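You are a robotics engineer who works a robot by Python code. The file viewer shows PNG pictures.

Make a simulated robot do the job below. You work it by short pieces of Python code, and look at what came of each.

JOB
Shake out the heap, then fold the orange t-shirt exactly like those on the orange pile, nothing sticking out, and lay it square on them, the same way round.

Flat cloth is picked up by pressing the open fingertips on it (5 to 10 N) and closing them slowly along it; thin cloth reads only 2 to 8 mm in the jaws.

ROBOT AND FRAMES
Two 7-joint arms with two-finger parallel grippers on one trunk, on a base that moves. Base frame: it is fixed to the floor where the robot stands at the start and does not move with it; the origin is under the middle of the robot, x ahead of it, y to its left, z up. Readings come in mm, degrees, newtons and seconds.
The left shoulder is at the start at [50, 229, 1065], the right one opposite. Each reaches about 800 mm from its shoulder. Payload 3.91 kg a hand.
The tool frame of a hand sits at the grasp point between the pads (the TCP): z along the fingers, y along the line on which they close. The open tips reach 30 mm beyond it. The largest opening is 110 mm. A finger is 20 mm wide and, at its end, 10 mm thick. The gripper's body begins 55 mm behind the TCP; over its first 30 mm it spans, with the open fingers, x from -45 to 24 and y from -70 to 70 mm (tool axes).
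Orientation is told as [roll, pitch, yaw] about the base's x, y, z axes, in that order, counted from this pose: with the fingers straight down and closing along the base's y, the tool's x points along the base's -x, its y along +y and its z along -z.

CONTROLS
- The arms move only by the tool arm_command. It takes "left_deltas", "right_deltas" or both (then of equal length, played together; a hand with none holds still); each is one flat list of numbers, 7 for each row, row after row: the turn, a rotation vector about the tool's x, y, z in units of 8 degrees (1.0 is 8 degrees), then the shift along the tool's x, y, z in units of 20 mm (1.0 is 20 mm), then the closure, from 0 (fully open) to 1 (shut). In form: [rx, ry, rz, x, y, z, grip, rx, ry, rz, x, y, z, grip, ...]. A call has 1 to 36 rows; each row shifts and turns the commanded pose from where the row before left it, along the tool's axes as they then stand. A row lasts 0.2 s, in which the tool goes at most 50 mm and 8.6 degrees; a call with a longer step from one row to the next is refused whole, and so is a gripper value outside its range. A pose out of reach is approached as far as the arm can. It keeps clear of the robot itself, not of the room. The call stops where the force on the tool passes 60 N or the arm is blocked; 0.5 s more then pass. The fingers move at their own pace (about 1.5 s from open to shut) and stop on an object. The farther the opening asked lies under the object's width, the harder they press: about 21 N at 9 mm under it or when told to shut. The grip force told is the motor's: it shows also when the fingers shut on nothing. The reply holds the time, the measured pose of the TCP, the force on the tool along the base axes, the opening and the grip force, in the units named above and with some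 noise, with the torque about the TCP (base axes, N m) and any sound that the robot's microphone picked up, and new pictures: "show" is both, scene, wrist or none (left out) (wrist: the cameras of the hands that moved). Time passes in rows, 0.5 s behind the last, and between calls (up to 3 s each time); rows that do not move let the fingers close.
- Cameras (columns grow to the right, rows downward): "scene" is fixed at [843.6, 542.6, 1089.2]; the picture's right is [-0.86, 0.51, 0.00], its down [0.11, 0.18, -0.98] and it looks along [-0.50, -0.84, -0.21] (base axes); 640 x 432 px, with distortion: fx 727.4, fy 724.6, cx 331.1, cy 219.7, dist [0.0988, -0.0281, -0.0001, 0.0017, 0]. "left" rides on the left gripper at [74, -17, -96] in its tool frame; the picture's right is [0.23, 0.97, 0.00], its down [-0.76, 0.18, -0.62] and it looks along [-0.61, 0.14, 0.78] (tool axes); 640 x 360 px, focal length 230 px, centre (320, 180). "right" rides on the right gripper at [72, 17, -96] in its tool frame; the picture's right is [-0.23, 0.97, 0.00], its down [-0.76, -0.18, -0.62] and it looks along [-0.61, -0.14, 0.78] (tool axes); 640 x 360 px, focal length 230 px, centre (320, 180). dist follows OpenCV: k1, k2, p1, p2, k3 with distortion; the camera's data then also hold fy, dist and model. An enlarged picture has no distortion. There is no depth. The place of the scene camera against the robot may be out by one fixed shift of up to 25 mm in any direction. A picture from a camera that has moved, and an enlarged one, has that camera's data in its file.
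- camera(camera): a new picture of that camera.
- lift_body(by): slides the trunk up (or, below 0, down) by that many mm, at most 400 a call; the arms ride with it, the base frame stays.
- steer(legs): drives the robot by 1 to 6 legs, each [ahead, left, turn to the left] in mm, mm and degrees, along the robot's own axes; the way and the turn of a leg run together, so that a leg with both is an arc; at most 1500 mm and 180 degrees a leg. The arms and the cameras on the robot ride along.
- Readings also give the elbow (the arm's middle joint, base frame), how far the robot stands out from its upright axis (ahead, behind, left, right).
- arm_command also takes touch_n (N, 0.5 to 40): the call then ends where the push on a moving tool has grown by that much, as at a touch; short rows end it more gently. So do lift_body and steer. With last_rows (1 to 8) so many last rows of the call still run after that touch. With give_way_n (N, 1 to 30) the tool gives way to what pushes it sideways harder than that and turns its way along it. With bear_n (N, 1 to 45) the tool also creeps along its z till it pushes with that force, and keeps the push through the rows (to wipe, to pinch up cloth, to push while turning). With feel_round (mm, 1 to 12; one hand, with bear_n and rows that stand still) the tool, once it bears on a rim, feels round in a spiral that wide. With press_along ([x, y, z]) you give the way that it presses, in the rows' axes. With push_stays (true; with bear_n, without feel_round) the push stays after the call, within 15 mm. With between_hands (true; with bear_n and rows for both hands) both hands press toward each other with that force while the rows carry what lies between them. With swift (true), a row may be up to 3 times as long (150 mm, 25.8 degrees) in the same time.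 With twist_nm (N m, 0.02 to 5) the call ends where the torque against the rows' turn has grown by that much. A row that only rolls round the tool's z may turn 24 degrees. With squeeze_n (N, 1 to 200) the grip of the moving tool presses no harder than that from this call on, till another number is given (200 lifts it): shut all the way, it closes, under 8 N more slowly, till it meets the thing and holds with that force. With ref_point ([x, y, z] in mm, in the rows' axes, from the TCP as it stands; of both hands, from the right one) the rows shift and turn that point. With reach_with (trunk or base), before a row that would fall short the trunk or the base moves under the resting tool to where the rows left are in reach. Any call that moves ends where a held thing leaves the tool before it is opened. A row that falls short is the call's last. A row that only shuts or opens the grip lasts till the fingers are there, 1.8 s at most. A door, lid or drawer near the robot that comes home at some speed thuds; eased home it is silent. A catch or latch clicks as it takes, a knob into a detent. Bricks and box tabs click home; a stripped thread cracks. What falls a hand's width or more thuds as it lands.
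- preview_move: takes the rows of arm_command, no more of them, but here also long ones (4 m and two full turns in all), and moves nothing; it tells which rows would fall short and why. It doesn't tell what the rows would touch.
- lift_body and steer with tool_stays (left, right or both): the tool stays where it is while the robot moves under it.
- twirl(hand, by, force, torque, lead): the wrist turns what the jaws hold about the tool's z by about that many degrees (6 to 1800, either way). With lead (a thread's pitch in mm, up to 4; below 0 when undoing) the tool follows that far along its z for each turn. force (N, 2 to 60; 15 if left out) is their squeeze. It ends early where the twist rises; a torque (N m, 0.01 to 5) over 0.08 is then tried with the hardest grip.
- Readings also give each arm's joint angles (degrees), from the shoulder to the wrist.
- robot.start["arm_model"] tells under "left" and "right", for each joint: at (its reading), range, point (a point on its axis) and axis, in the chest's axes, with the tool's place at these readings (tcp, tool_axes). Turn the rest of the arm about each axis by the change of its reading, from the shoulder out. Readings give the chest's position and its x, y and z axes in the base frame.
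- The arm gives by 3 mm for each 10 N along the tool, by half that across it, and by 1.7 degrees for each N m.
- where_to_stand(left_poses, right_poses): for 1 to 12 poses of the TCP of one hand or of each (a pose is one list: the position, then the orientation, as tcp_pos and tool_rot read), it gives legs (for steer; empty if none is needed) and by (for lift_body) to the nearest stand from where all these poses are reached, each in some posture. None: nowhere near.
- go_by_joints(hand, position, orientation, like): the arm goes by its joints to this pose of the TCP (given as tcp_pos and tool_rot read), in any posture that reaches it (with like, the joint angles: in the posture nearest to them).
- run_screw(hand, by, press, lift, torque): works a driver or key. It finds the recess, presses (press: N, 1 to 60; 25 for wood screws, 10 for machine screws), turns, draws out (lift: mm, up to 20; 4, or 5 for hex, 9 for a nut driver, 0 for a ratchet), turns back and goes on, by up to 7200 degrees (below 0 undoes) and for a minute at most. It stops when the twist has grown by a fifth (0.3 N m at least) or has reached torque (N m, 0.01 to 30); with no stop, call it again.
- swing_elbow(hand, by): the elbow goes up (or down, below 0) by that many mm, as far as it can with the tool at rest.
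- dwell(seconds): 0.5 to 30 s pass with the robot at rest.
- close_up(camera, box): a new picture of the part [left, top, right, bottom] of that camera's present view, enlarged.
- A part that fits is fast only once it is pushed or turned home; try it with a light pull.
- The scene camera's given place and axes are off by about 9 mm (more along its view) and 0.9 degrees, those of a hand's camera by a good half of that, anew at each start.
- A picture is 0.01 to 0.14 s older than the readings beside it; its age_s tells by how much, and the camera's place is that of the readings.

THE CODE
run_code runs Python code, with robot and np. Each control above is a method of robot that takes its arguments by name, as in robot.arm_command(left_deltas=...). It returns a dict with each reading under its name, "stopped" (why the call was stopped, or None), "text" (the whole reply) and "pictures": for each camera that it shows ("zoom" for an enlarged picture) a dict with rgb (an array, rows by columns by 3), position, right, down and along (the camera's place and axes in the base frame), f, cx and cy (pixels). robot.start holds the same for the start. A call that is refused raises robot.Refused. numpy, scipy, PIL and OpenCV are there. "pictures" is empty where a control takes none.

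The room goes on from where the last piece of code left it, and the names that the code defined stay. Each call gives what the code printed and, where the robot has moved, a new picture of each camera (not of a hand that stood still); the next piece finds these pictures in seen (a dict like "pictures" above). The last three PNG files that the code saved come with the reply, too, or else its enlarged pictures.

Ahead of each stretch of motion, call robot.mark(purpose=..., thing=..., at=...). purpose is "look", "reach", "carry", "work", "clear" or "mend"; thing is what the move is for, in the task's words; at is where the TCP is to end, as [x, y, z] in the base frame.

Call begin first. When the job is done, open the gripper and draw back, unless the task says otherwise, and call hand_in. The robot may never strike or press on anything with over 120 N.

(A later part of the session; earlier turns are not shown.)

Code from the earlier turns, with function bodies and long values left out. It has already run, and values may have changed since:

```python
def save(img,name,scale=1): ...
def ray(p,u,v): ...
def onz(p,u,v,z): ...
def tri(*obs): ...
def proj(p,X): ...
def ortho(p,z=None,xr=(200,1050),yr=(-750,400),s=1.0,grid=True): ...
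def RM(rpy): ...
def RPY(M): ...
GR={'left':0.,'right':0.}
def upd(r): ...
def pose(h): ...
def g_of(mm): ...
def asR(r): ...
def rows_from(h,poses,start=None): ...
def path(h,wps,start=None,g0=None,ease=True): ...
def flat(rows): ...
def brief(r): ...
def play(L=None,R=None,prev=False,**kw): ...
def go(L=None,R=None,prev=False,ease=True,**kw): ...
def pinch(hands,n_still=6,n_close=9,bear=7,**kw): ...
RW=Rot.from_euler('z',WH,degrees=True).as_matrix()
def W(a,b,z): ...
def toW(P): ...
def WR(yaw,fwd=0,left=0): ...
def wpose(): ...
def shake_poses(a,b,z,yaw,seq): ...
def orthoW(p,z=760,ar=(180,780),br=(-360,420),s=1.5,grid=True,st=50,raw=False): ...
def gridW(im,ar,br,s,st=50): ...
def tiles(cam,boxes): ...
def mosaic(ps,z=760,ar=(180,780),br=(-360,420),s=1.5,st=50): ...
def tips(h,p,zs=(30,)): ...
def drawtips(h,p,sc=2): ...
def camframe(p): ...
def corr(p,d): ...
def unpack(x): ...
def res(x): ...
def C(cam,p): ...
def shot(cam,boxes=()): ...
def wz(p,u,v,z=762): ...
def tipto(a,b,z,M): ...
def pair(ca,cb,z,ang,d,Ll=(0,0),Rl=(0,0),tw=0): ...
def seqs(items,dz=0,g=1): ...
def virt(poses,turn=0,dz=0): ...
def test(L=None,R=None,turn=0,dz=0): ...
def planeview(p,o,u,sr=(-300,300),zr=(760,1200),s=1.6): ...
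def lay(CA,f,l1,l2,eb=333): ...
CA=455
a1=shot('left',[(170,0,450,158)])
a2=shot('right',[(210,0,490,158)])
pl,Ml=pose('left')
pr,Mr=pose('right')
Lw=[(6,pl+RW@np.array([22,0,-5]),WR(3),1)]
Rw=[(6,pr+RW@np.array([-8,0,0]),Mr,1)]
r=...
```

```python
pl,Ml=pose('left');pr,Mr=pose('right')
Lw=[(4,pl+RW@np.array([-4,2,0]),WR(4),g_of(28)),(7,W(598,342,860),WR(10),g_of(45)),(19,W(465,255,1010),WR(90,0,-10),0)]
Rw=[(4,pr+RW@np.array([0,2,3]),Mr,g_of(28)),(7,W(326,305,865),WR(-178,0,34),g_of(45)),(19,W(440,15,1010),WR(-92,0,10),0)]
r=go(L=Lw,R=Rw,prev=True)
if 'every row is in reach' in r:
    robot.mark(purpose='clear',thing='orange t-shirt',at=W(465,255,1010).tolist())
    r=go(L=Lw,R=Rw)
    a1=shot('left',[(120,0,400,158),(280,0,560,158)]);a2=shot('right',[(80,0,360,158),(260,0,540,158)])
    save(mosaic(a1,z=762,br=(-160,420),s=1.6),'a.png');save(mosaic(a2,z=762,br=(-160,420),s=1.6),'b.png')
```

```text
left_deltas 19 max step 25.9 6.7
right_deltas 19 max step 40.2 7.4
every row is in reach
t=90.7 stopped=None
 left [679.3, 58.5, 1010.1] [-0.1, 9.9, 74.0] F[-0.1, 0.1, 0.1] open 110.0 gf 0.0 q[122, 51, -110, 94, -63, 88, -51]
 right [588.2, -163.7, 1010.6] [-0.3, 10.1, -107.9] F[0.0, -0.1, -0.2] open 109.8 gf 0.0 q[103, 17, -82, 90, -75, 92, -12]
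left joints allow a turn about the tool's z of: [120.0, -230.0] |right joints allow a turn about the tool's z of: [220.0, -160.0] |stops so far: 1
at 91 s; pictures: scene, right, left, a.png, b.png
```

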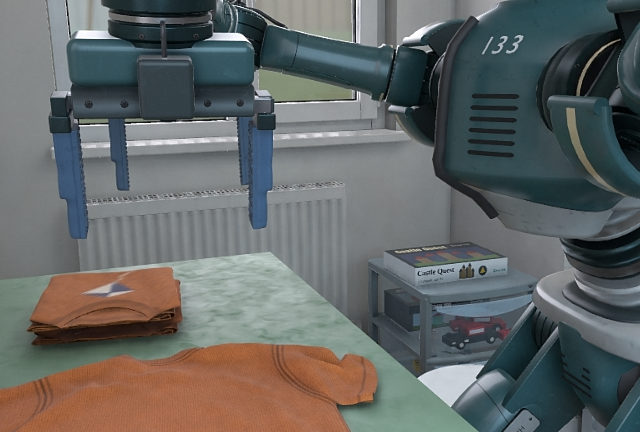

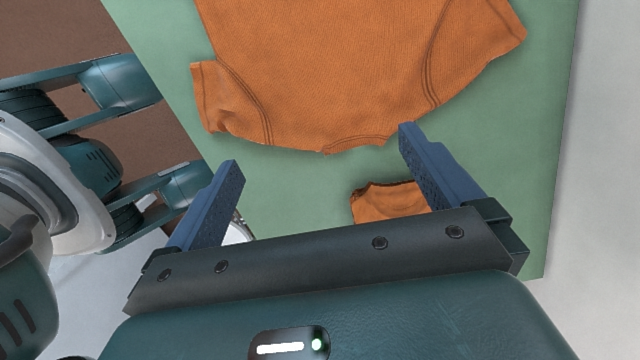

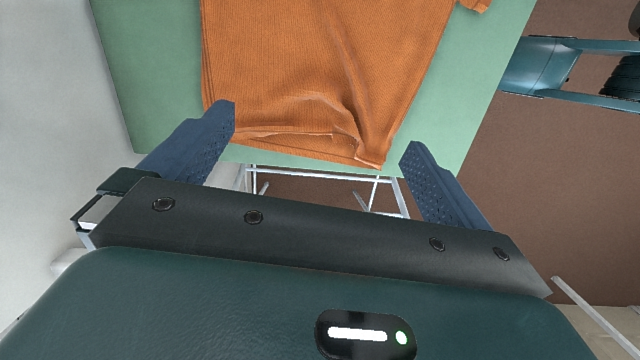

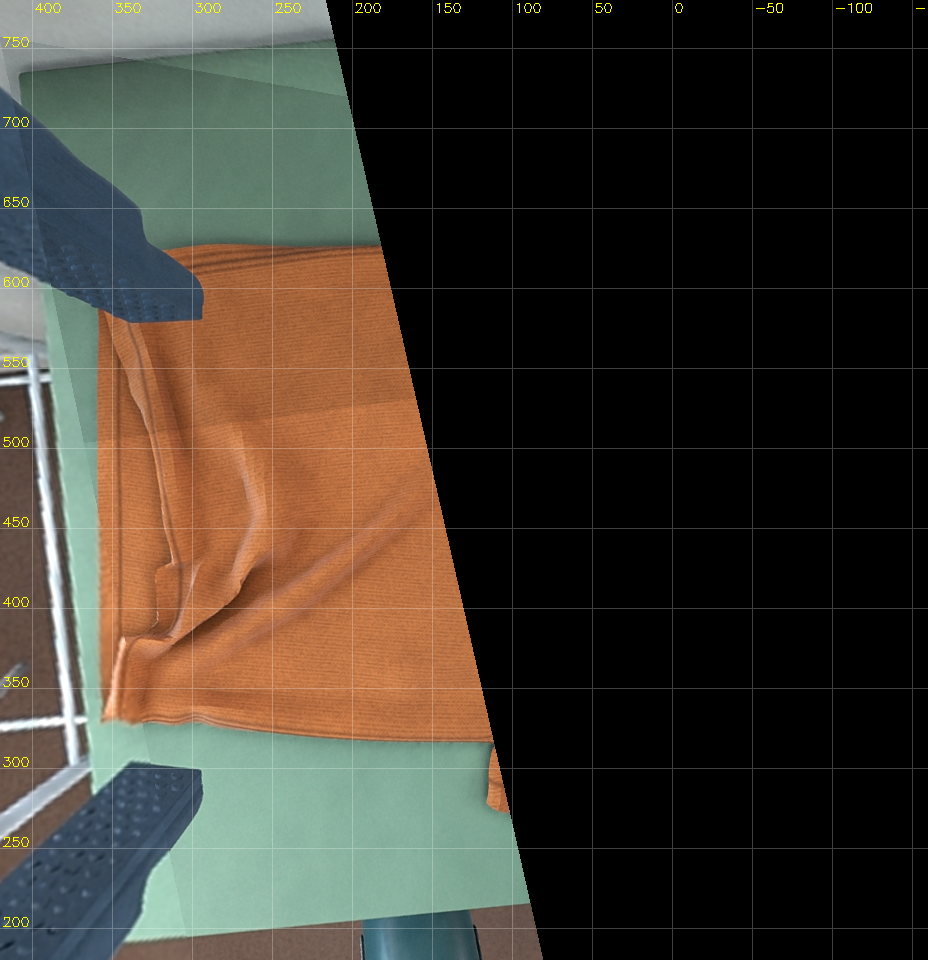

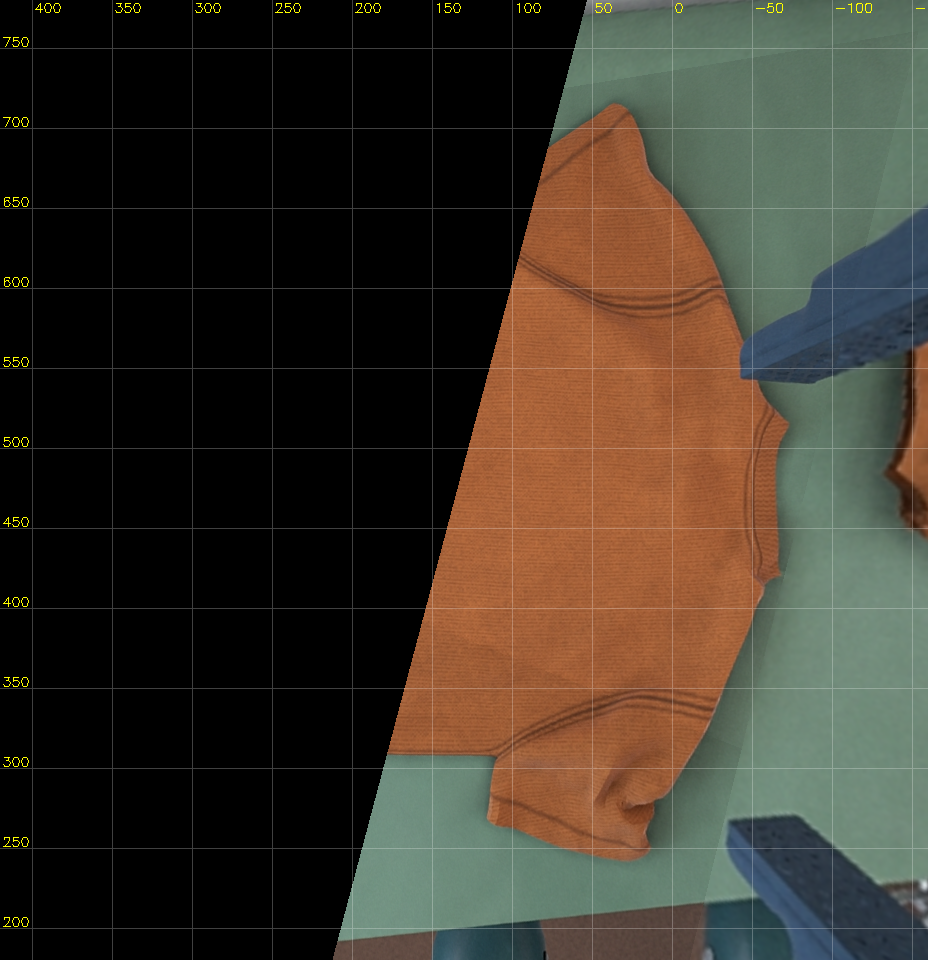

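```python
V11=dict(seen); m11l=a1; m11r=a2
z1=shot('left',[(225,75,405,176)])[1]
save(z1['rgb'],'a.png',2); save(mosaic([z1],z=765,ar=(300,630),br=(220,390),s=3,st=10),'b.png')
s1=shot('scene',[(220,315,400,432)]); save(s1[1]['rgb'],'c.png',1.5)
```

```text
at 91 s; pictures: a.png, b.png, c.png
```

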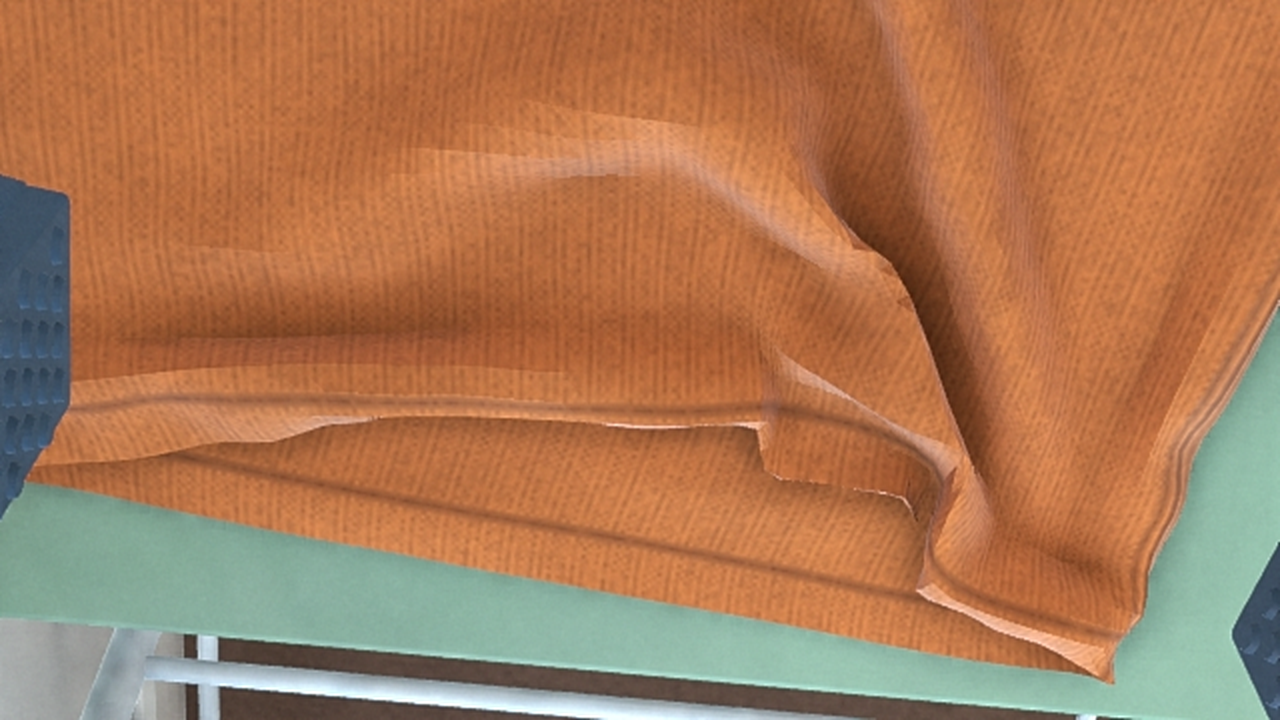

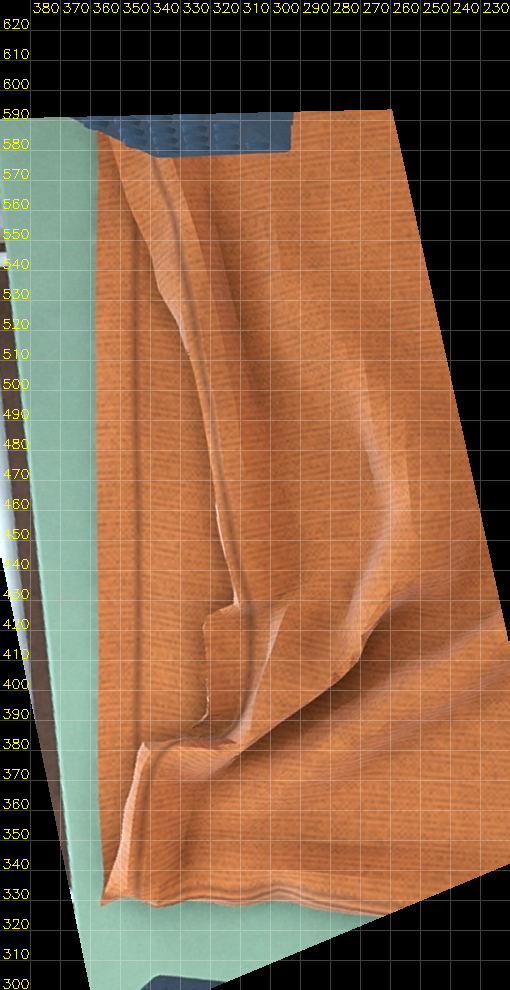

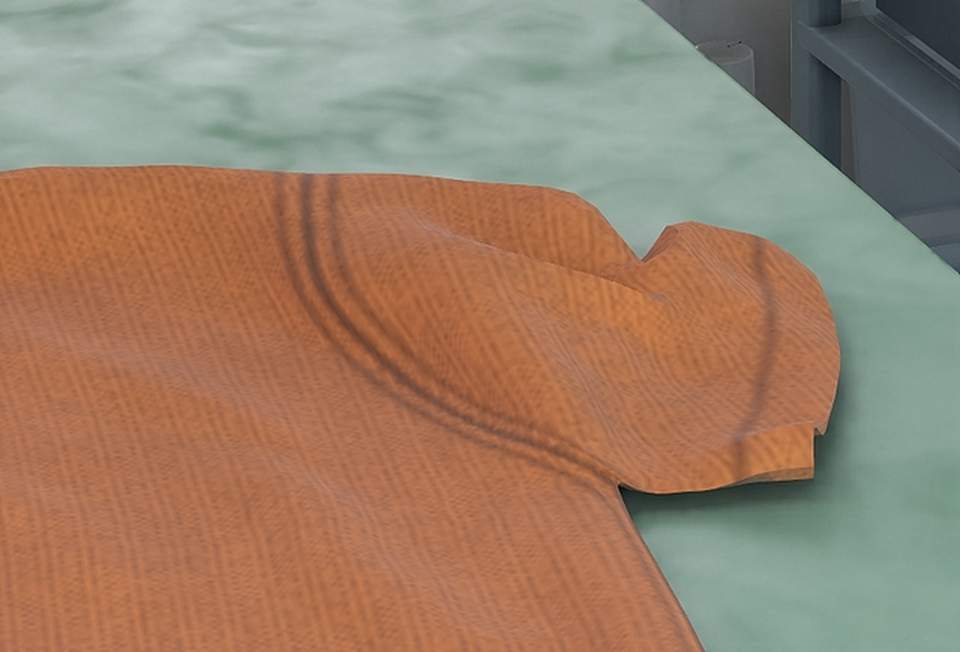

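```python
ML=WR(90,0,0);MR=WR(-100,0,0)
Lw=[(9,tipto(455,238,778,ML),ML,g_of(66))]
Rw=[(9,W(300,30,900),MR,g_of(70))]
r=go(L=Lw,R=Rw,prev=True)
if 'every row is in reach' in r:
    robot.mark(purpose='work',thing='orange t-shirt: smooth the hem',at=tipto(455,362,764,ML).tolist())
    r=go(L=Lw,R=Rw)
    r=go(L=[(8,tipto(455,238,756,ML),ML,None)],ease=False,touch_n=1.5); wpose()
```

```text
left_deltas 9 max step 33.7 1.1
right_deltas 9 max step 29.6 1.4
every row is in reach
t=92.9 stopped=None
 left [664.6, 45.3, 807.7] [0.2, 0.2, 74.0] F[0.1, -0.1, 0.1] open 66.0 gf 0.0 q[104, 45, -122, 102, -84, 67, -39]
 right [458.1, -112.3, 898.7] [-0.1, -0.1, -116.1] F[0.3, 0.0, 0.0] open 69.7 gf 0.1 q[98, 11, -92, 116, -83, 86, 25]
left joints allow a turn about the tool's z of: [130.0, -210.0] |right joints allow a turn about the tool's z of: [150.0, -190.0] |stops so far: 1
t=95.2 stopped=stopped in row 8 (left hand): the force on the tool changed by as much as was asked; the commanded pose now lies on the row's line, as far along as the tool got
 left [665.4, 44.8, 789.4] [-0.1, 0.0, 74.0] F[0.4, 0.2, 1.1] open 66.0 gf 0.1 q[102, 45, -122, 101, -86, 65, -38]
 right [458.2, -112.4, 899.0] [-0.2, 0.0, -116.1] F[0.2, -0.1, 0.0] open 69.7 gf 0.0 q[98, 11, -92, 116, -83, 86, 25]
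left joints allow a turn about the tool's z of: [130.0, -210.0] |stops so far: 1 |stopped in row 8 (left hand): the force on the tool changed by as much as was asked; the commanded pose now lies on the row's line, as far along as the tool got
left [455.6 237.6 789.4] z-axis [ 0. -0. -1.] yaw 90.0
right [299.7  29.4 899. ] z-axis [-0.  0. -1.] yaw -100.1
at 95 s; pictures: scene, right, left
```

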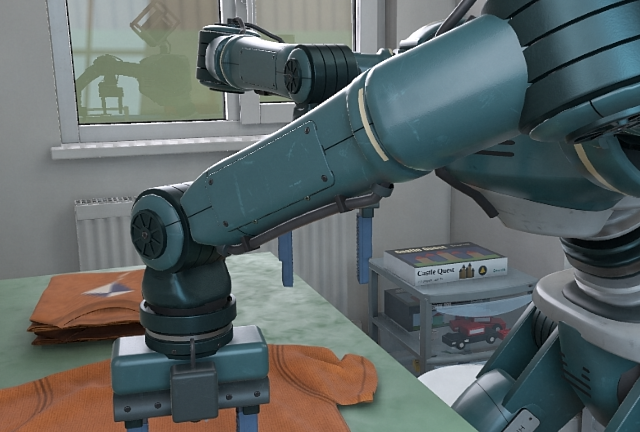

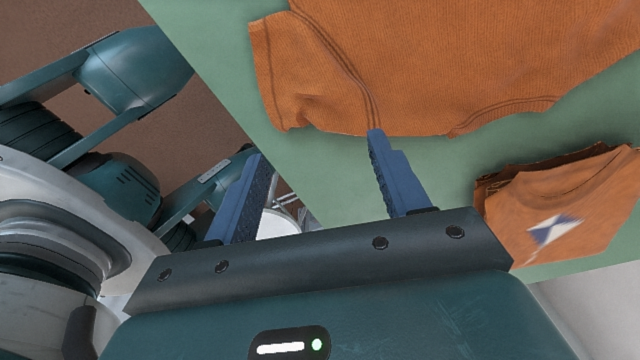

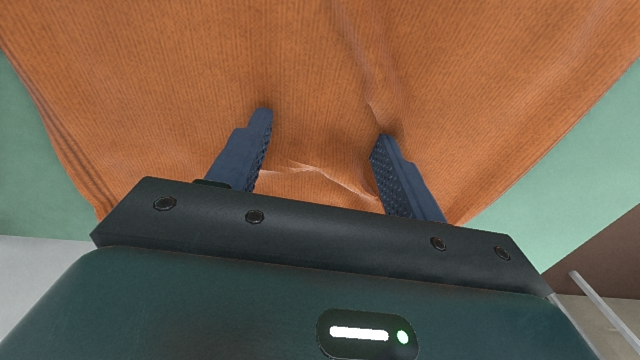

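```python
V12=dict(seen)
r=go(L=[(1,W(455.5,241,792.8),ML,None),(8,W(455.5,315,792.8),ML,None)],ease=False); wpose()
p=robot.camera(camera='right')['pictures']['right']
save(np.vstack([V12['right']['rgb'][:180],p['rgb'][:180]]),'a.png',1.5)
```

```text
t=97.2 stopped=None
 left [686.6, 120.1, 792.9] [-0.2, 0.1, 74.0] F[0.2, -0.6, 0.0] open 66.0 gf 0.0 q[103, 55, -123, 99, -86, 67, -51]
 right [458.3, -112.4, 899.0] [-0.2, 0.0, -116.1] F[0.3, 0.0, 0.0] open 69.7 gf 0.0 q[98, 11, -92, 116, -83, 86, 25]
left joints allow a turn about the tool's z of: [120.0, -220.0] |stops so far: 1
left [455.2 315.8 792.9] z-axis [ 0. -0. -1.] yaw 90.0
right [299.8  29.4 899. ] z-axis [-0.  0. -1.] yaw -100.1
at 97 s; pictures: scene, left, a.png
```

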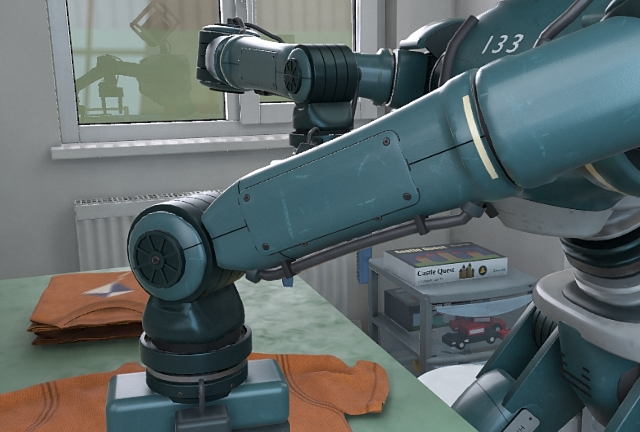

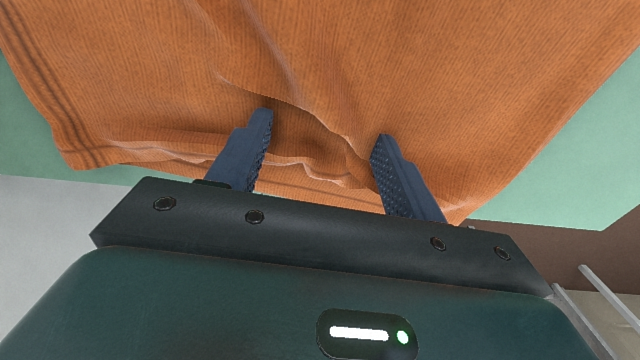

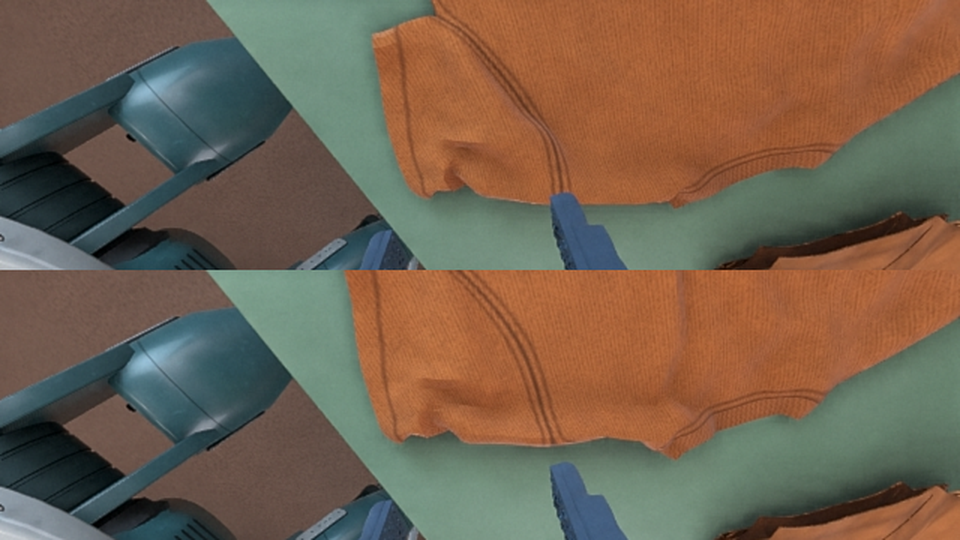

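```python
robot.mark(purpose='mend',thing='orange t-shirt: hem',at=W(460,300,960).tolist())
r=go(L=[(2,W(455.5,315,815),ML,None),(8,W(462,300,965),WR(90,0,-8),0)])
a1=shot('left',[(100,0,400,169),(260,0,560,169)]);a2=shot('right',[(200,0,480,158),(360,0,640,158)])
save(mosaic(a1,z=762,ar=(260,680),br=(150,430),s=2.2),'a.png');save(mosaic(a2,z=762,br=(-160,200),s=1.6),'b.png')
```

```text
t=99.4 stopped=None
 left [688.6, 101.5, 964.8] [-0.2, 7.8, 74.2] F[0.2, 0.1, -0.1] open 110.0 gf 0.0 q[120, 57, -114, 96, -68, 85, -55]
 right [458.3, -112.4, 899.0] [-0.2, 0.0, -116.1] F[0.2, -0.1, -0.1] open 69.7 gf 0.0 q[98, 11, -92, 116, -83, 86, 25]
left joints allow a turn about the tool's z of: [120.0, -230.0] |stops so far: 1
at 99 s; pictures: scene, left, a.png, b.png
```

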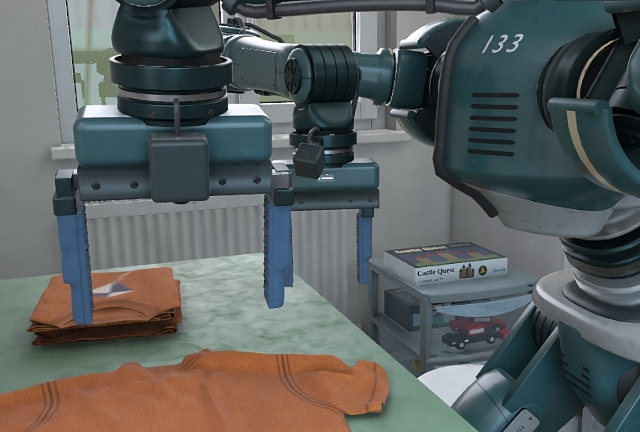

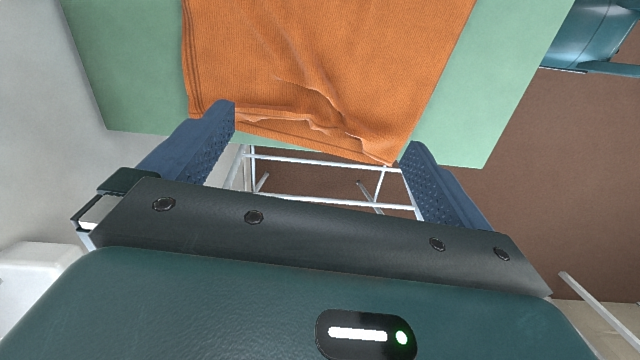

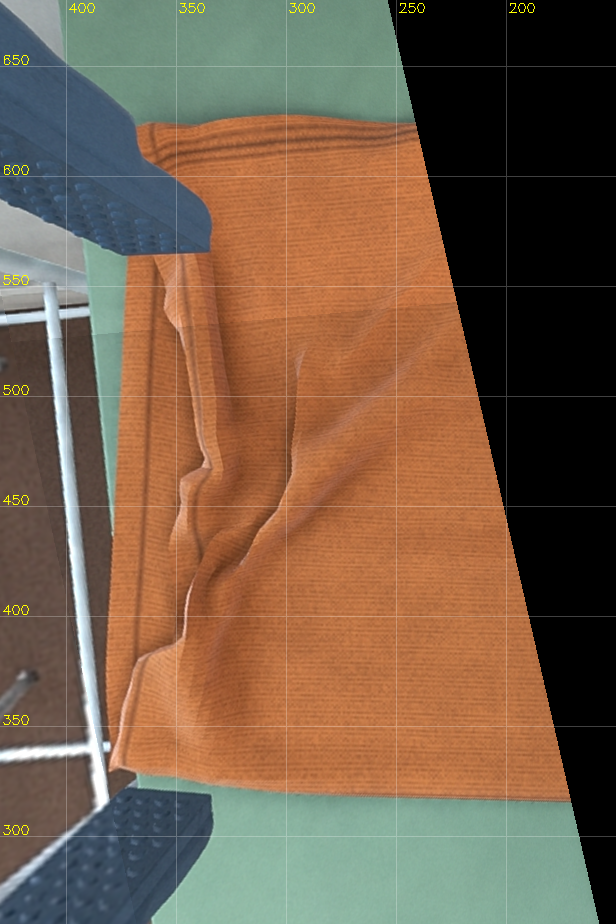

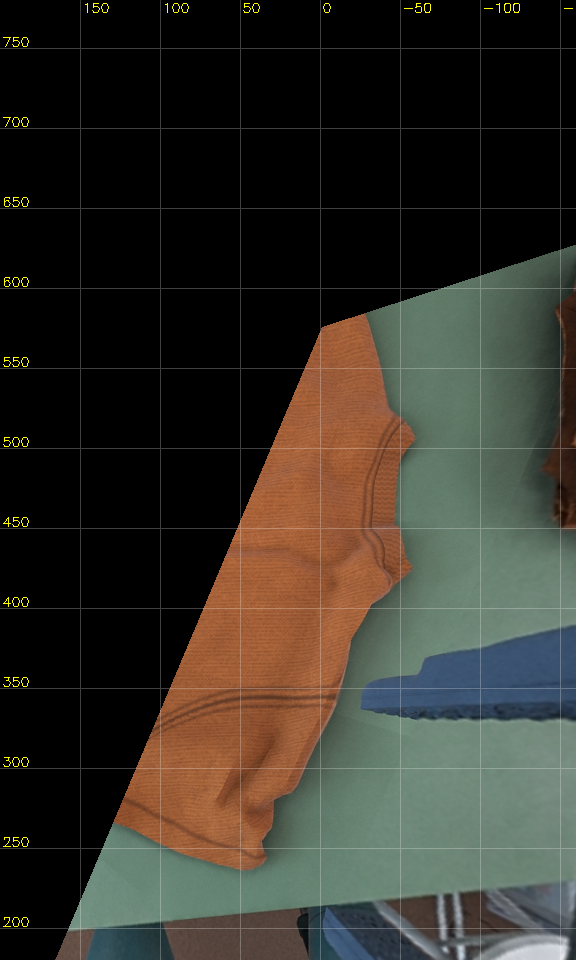

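```python
V13=dict(seen)
z1=shot('left',[(230,60,410,173)])[1]
save(z1['rgb'],'a.png',2); save(mosaic([z1],z=766,ar=(310,580),br=(260,400),s=4,st=10),'b.png')
```

```text
at 99 s; pictures: a.png, b.png
```

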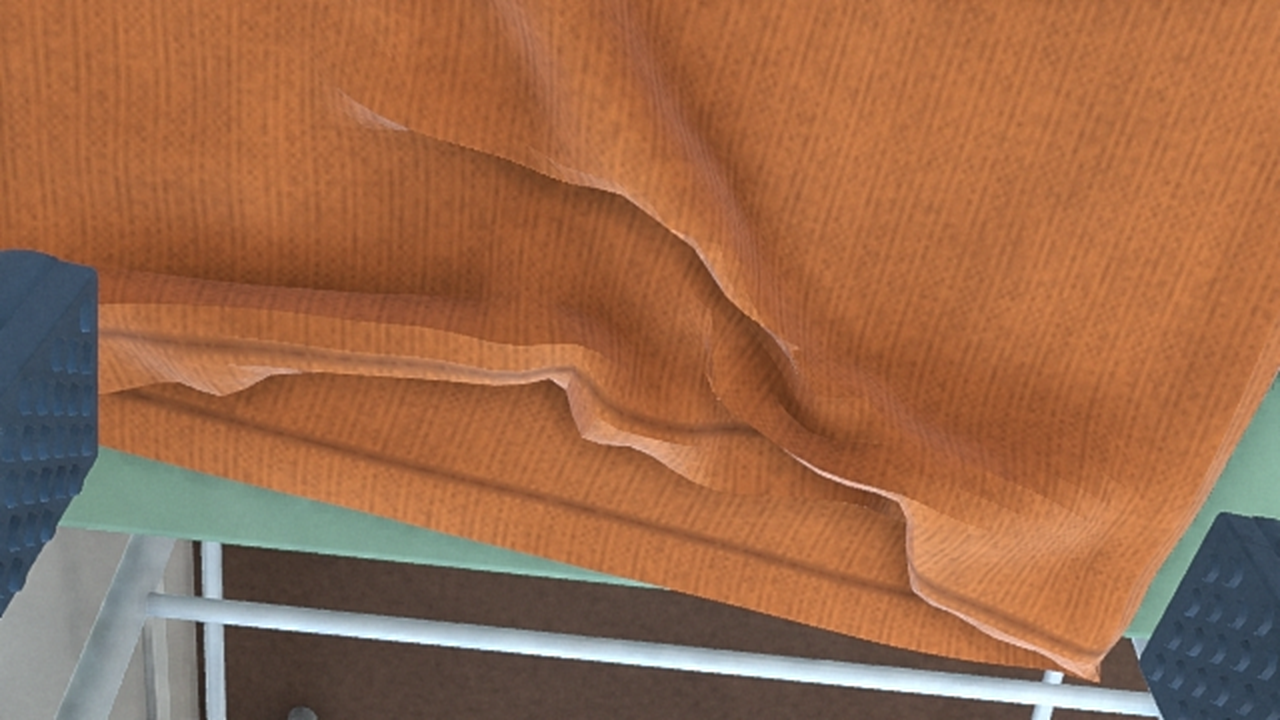

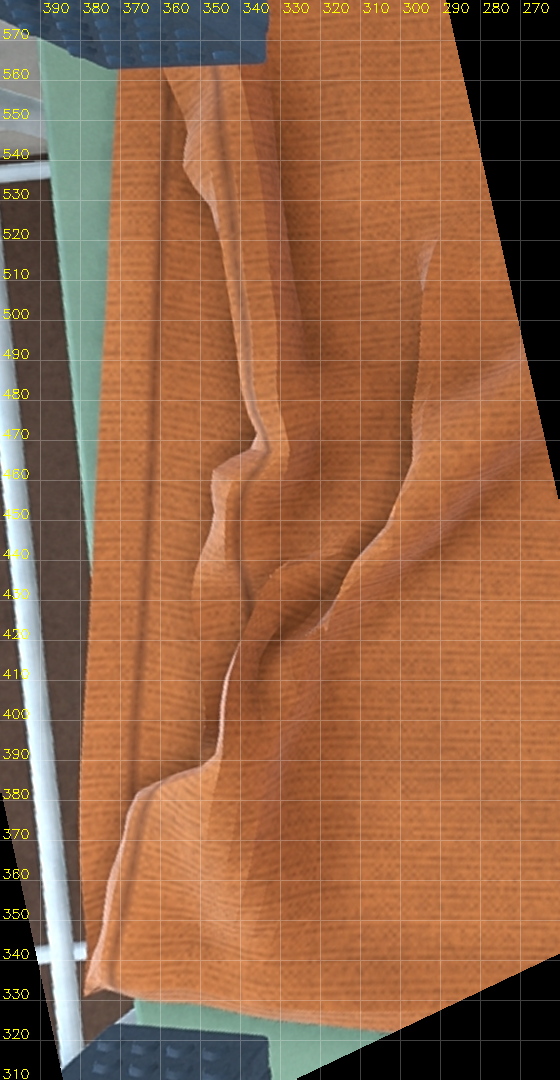

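```python
ML=WR(90,0,0)
robot.mark(purpose='mend',thing='orange t-shirt: ruck in the back hem',at=W(464,339,794).tolist())
r=go(L=[(6,W(464,339,820),ML,g_of(38)),(9,W(464,339,794),ML,g_of(38))])
z1=shot('left',[(220,60,440,184)])[1]; save(z1['rgb'],'a.png',1.5)
```

```text
t=101.6 stopped=None
 left [700.8, 140.1, 793.4] [0.4, 0.0, 74.1] F[0.1, -0.1, -0.1] open 37.9 gf 0.0 q[103, 56, -123, 95, -84, 68, -56]
 right [458.3, -112.3, 899.0] [-0.2, 0.0, -116.1] F[0.3, -0.3, 0.0] open 69.7 gf 0.0 q[98, 11, -92, 116, -83, 86, 25]
left joints allow a turn about the tool's z of: [110.0, -230.0] |stops so far: 1
at 102 s; pictures: scene, left, a.png
```

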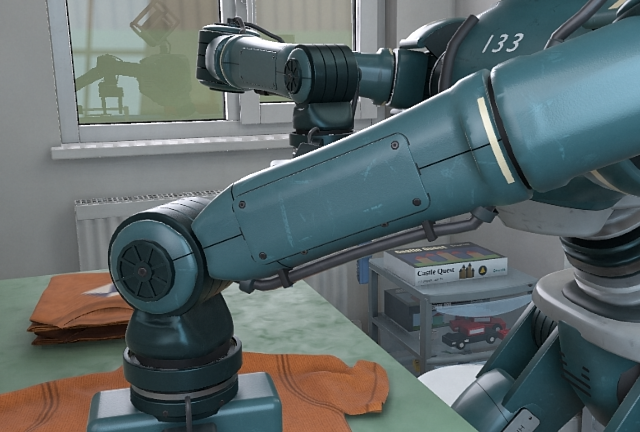

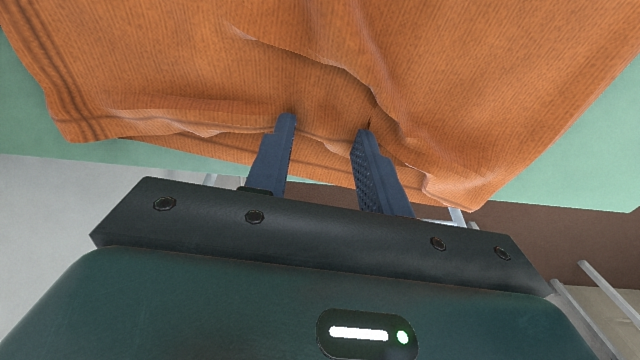

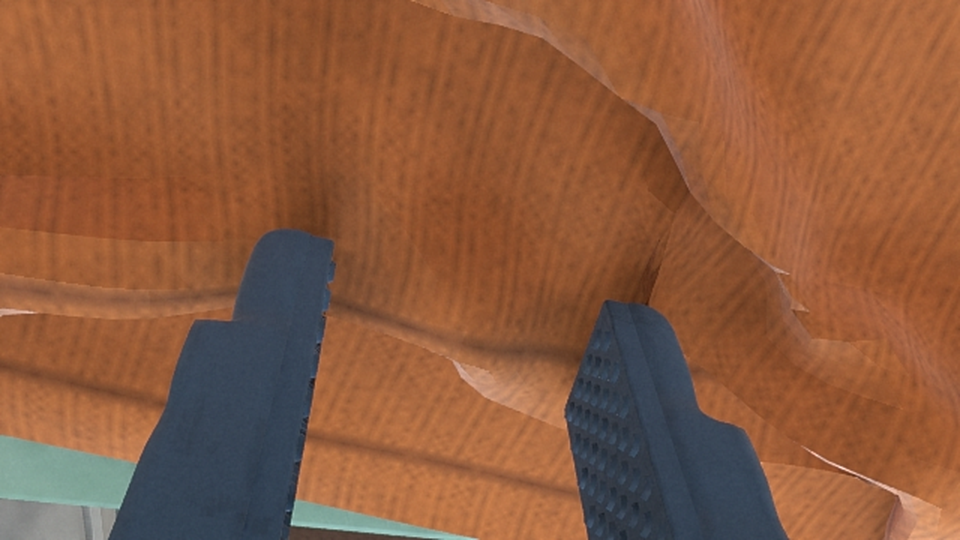

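```python
pl,Ml=pose('left')
r=go(L=[(1,pl-[0,0,1.2],ML,g_of(36)),(8,None,None,1),(10,None,None,1),(14,W(466,346,828),ML,1)])
z1=shot('left',[(160,40,500,231)])[1]; save(z1['rgb'],'a.png',1.8)
```

```text
t=111.2 stopped=None
 left [705.5, 146.6, 827.9] [0.0, 0.1, 73.5] F[0.1, -0.2, -0.3] open 2.9 gf 21.1 q[106, 58, -121, 95, -83, 72, -58]
 right [458.3, -112.4, 899.0] [-0.2, 0.0, -116.1] F[0.3, -0.2, 0.0] open 69.7 gf 0.2 q[98, 11, -92, 116, -83, 86, 25]
left joints allow a turn about the tool's z of: [110.0, -230.0] |stops so far: 1
at 111 s; pictures: scene, left, a.png
```

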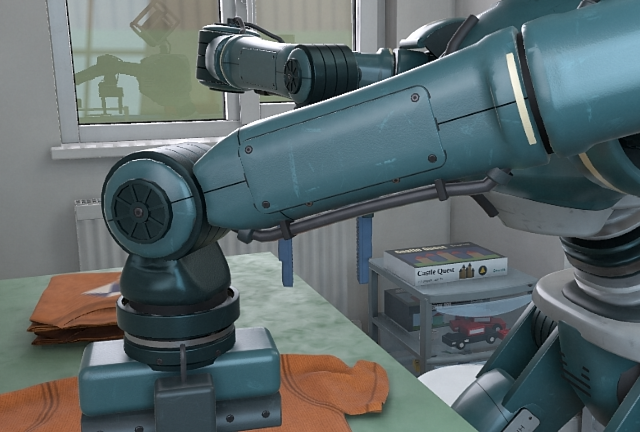

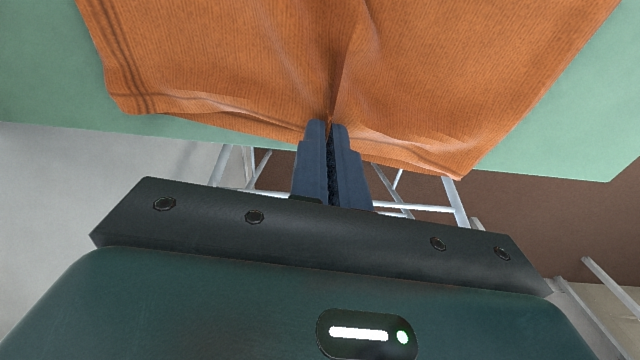

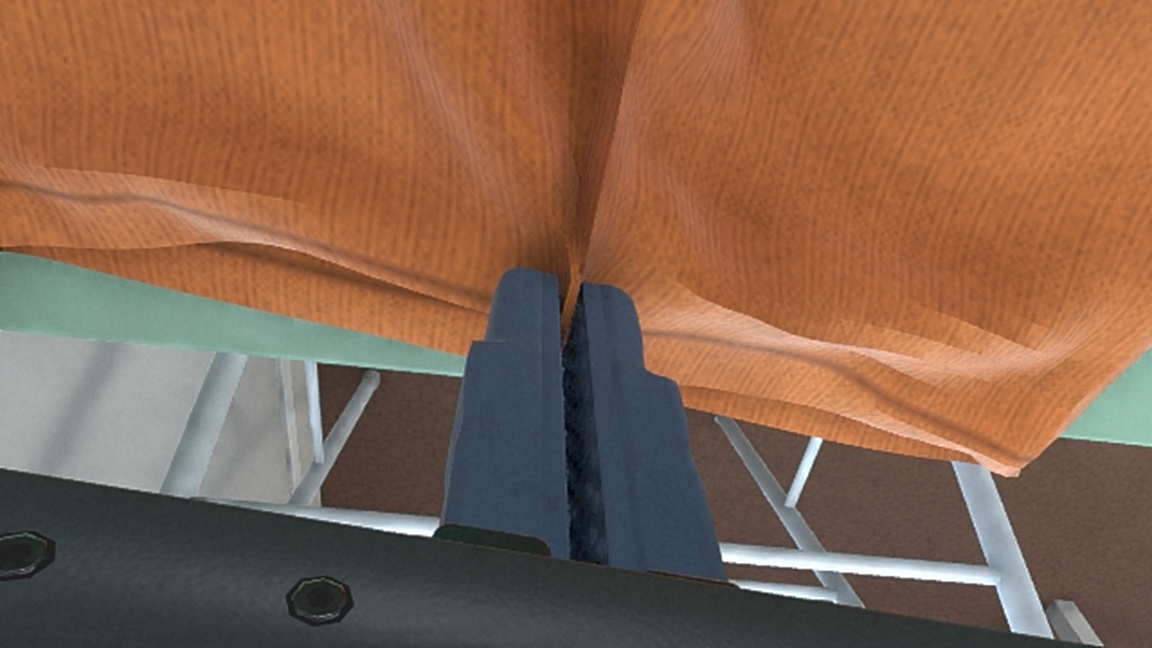

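```python
r=go(L=[(4,W(467,362,806),ML,1),(8,W(467,363,808),ML,g_of(34)),(11,W(462,360,860),ML,g_of(60)),(16,W(400,335,930),WR(90,0,-6),0)])
a1=shot('left',[(60,0,360,169),(260,0,560,169)])
save(mosaic(a1,z=762,ar=(260,680),br=(200,430),s=2.2),'a.png')
```

```text
t=115.5 stopped=None
 left [638.3, 153.8, 930.8] [0.0, 6.0, 74.1] F[0.2, -0.1, 0.1] open 110.0 gf 0.0 q[121, 70, -117, 110, -75, 86, -54]
 right [458.3, -112.4, 899.0] [-0.2, 0.0, -116.1] F[0.1, -0.1, -0.1] open 69.7 gf 0.1 q[98, 11, -92, 116, -83, 86, 25]
left joints allow a turn about the tool's z of: [120.0, -230.0] |stops so far: 1
at 115 s; pictures: scene, left, a.png
```

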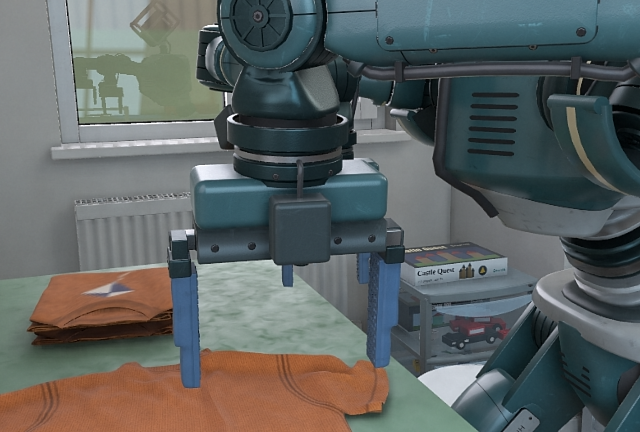

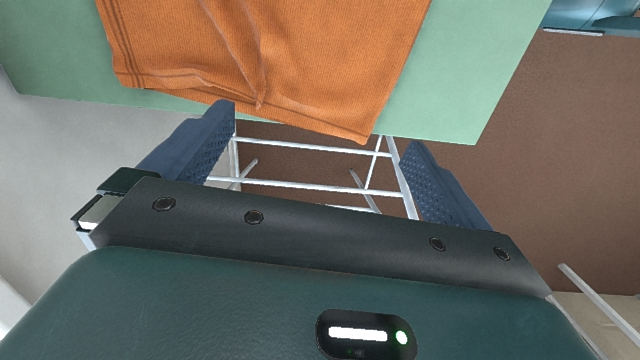

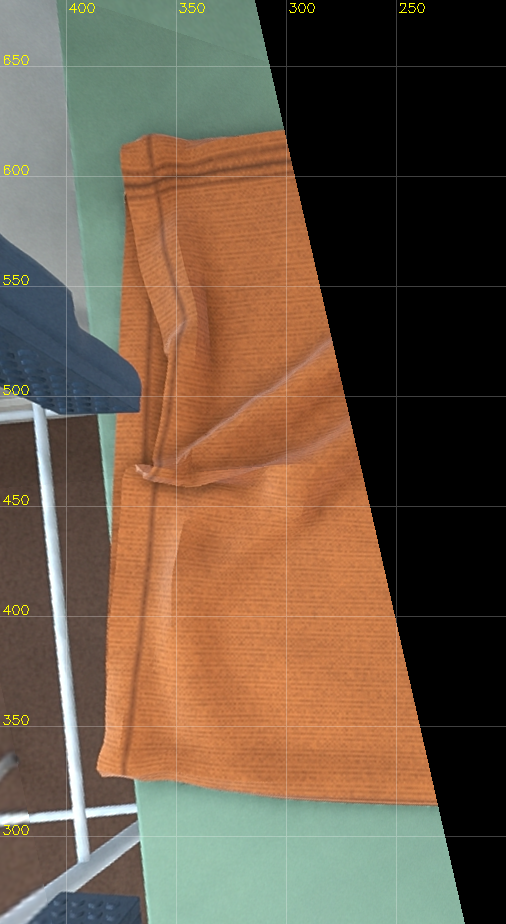

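```python
ML=WR(88,0,0);MR=WR(-99,0,0)
Lw=[(5,W(338,350,835),ML,g_of(38)),(8,W(336,350,801),ML,g_of(38))]
Rw=[(5,W(254,62,840),MR,g_of(40)),(8,W(252,63,812),MR,g_of(40))]
r=go(L=Lw,R=Rw,prev=True)
if 'every row is in reach' in r:
    robot.mark(purpose='reach',thing='orange t-shirt: near side edge and sleeve',at=W(336,350,790).tolist())
    r=go(L=Lw,R=Rw)
    a1=shot('left',[(190,40,470,198)]);a2=shot('right',[(180,40,460,198)])
    save(np.vstack([a1[1]['rgb'],a2[1]['rgb']]),'a.png',1.5)
    save(np.hstack([mosaic(a1,z=762,ar=(200,560),br=(250,420),s=2.5,st=10),mosaic(a2,z=762,ar=(200,560),br=(-90,140),s=2.5,st=10)]),'b.png')
```

```text
left_deltas 8 max step 31.1 1.3
right_deltas 8 max step 22.2 0.2
every row is in reach
t=117.5 stopped=None
 left [581.9, 185.6, 800.5] [0.0, -0.1, 72.4] F[0.2, -0.1, 0.2] open 37.9 gf 0.1 q[108, 79, -125, 123, -97, 74, -49]
 right [421.5, -67.3, 812.3] [-0.2, -0.2, -115.2] F[-0.1, -0.3, 0.1] open 40.1 gf 0.0 q[90, 1, -102, 115, -95, 79, 35]
left joints allow a turn about the tool's z of: [120.0, -220.0] |right joints allow a turn about the tool's z of: [140.0, -200.0] |stops so far: 1
at 117 s; pictures: scene, right, left, a.png, b.png
```

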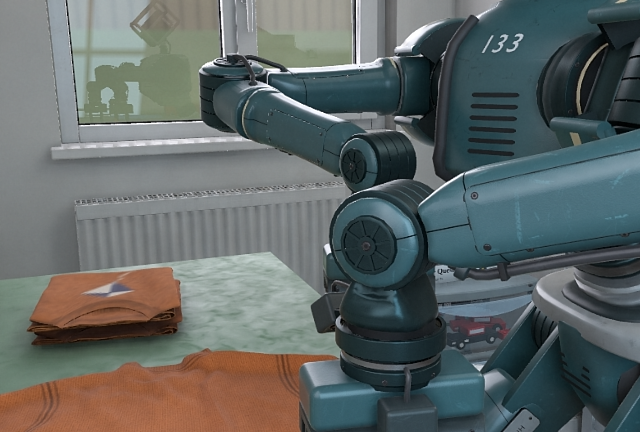

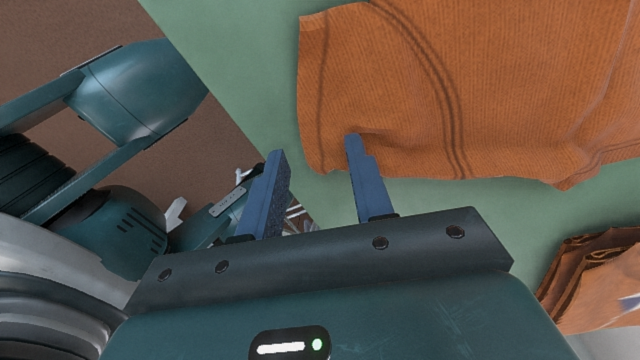

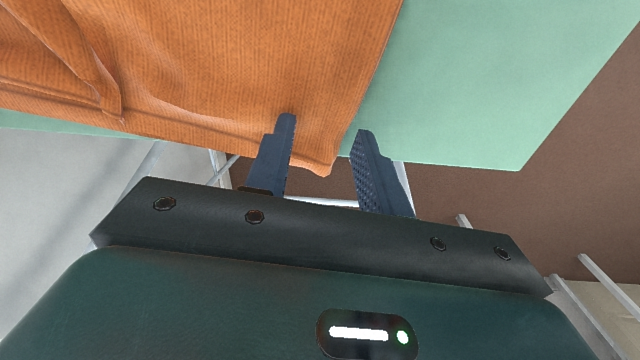

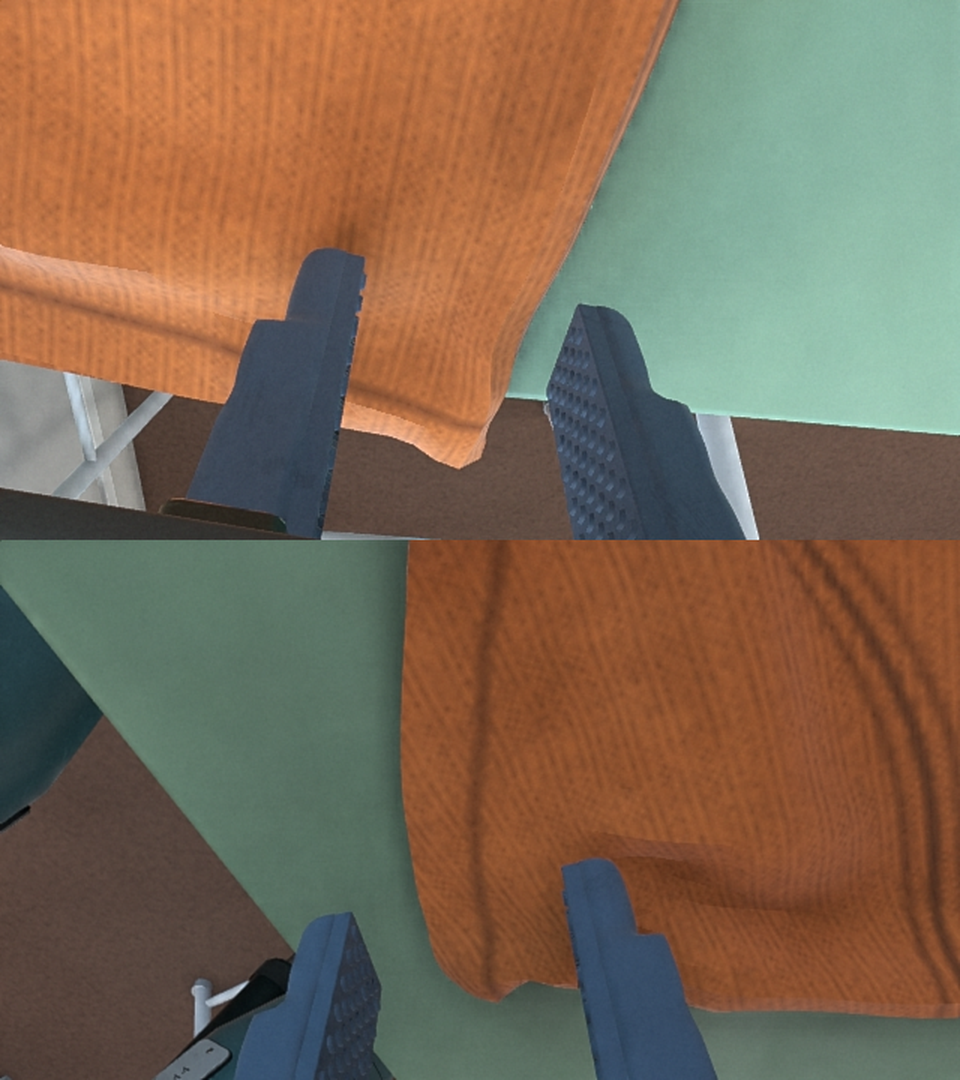

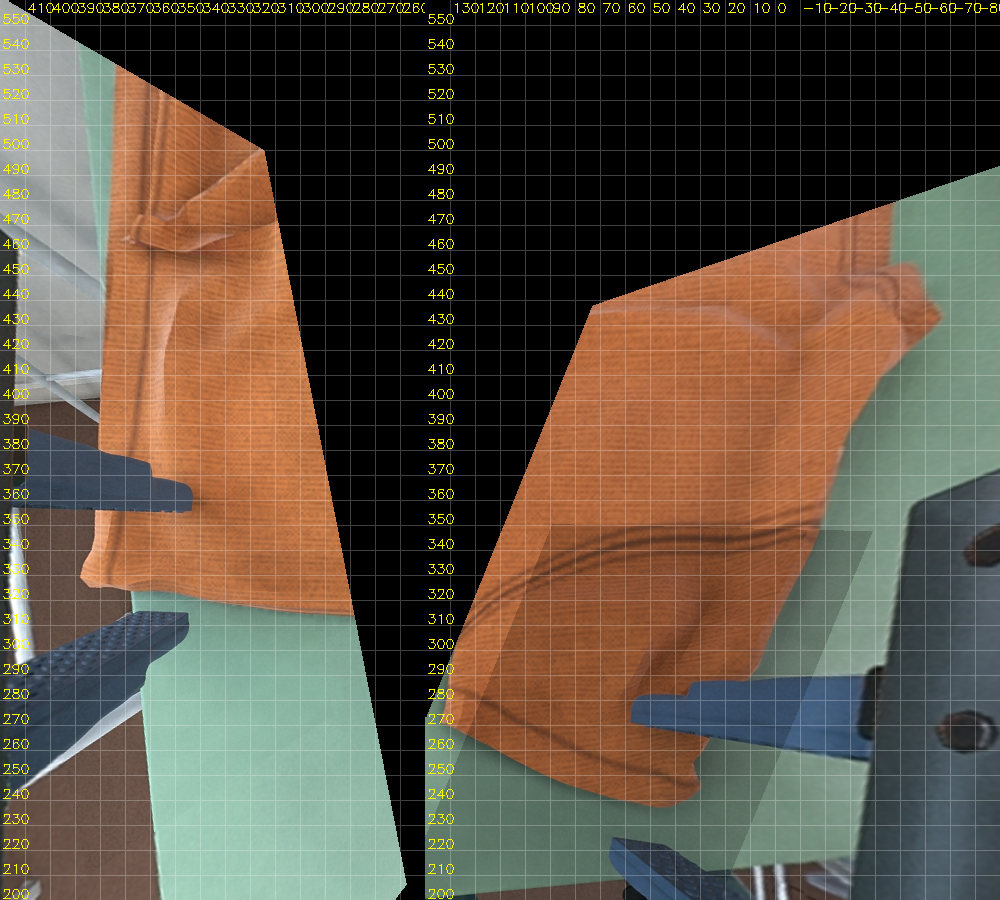

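```python
def edge_pinch(spec,bear=5,n_still=5,n=5):
    """spec: hand -> (start opening, tool-y sign of the finger that stays, drop before closing)"""
    a={}
    for h,(o0,sy,drop) in spec.items():
        os_=list(np.linspace(o0,13,n+1)[1:])+[0,0,0]; rows=[[0,0,0,0,0,(drop/20/2 if i<2 else 0),g_of(o0)] for i in range(n_still)]
        prev=o0
        for k,o in enumerate(os_):
            oe=o if o>0 else (8 if k==n else 4)
            rows.append([0,0,0,0,sy*(prev-oe)/2/20,0,g_of(o)]); prev=oe
        a[h+'_deltas']=flat(rows); GR[h]=1.
    r=upd(robot.arm_command(**a,bear_n=bear)); brief(r); wpose(); return r
def sy_toward(h,dirW): return float(np.sign((RW@np.array([*dirW,0.]))@pose(h)[1][:,1]))
r=edge_pinch({'left':(38,sy_toward('left',(1,0)),7),'right':(40,sy_toward('right',(1,0)),9)},n_still=8)
a1=shot('left',[(190,40,470,198)]);a2=shot('right',[(180,40,460,198)])
save(np.vstack([a1[1]['rgb'],a2[1]['rgb']]),'a.png',1.5)
```

```text
t=121.0 stopped=None
 left [597.4, 179.8, 788.4] [0.0, -0.3, 72.0] F[-1.1, 0.6, 5.0] open 4.4 gf 5.2 q[105, 75, -124, 119, -97, 71, -49]
 right [436.7, -74.3, 795.3] [0.2, 0.3, -114.9] F[-1.4, 0.5, 5.2] open 4.6 gf 3.8 q[89, 2, -104, 113, -97, 77, 32]
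left joints allow a turn about the tool's z of: [120.0, -220.0] |right joints allow a turn about the tool's z of: [140.0, -200.0] |stops so far: 1
left [353.  348.6 788.4] z-axis [ 0.    0.01 -1.  ] yaw 88.0
right [268.6  60.  795.3] z-axis [ 0.  0. -1.] yaw -98.9
at 121 s; pictures: scene, right, left, a.png
```

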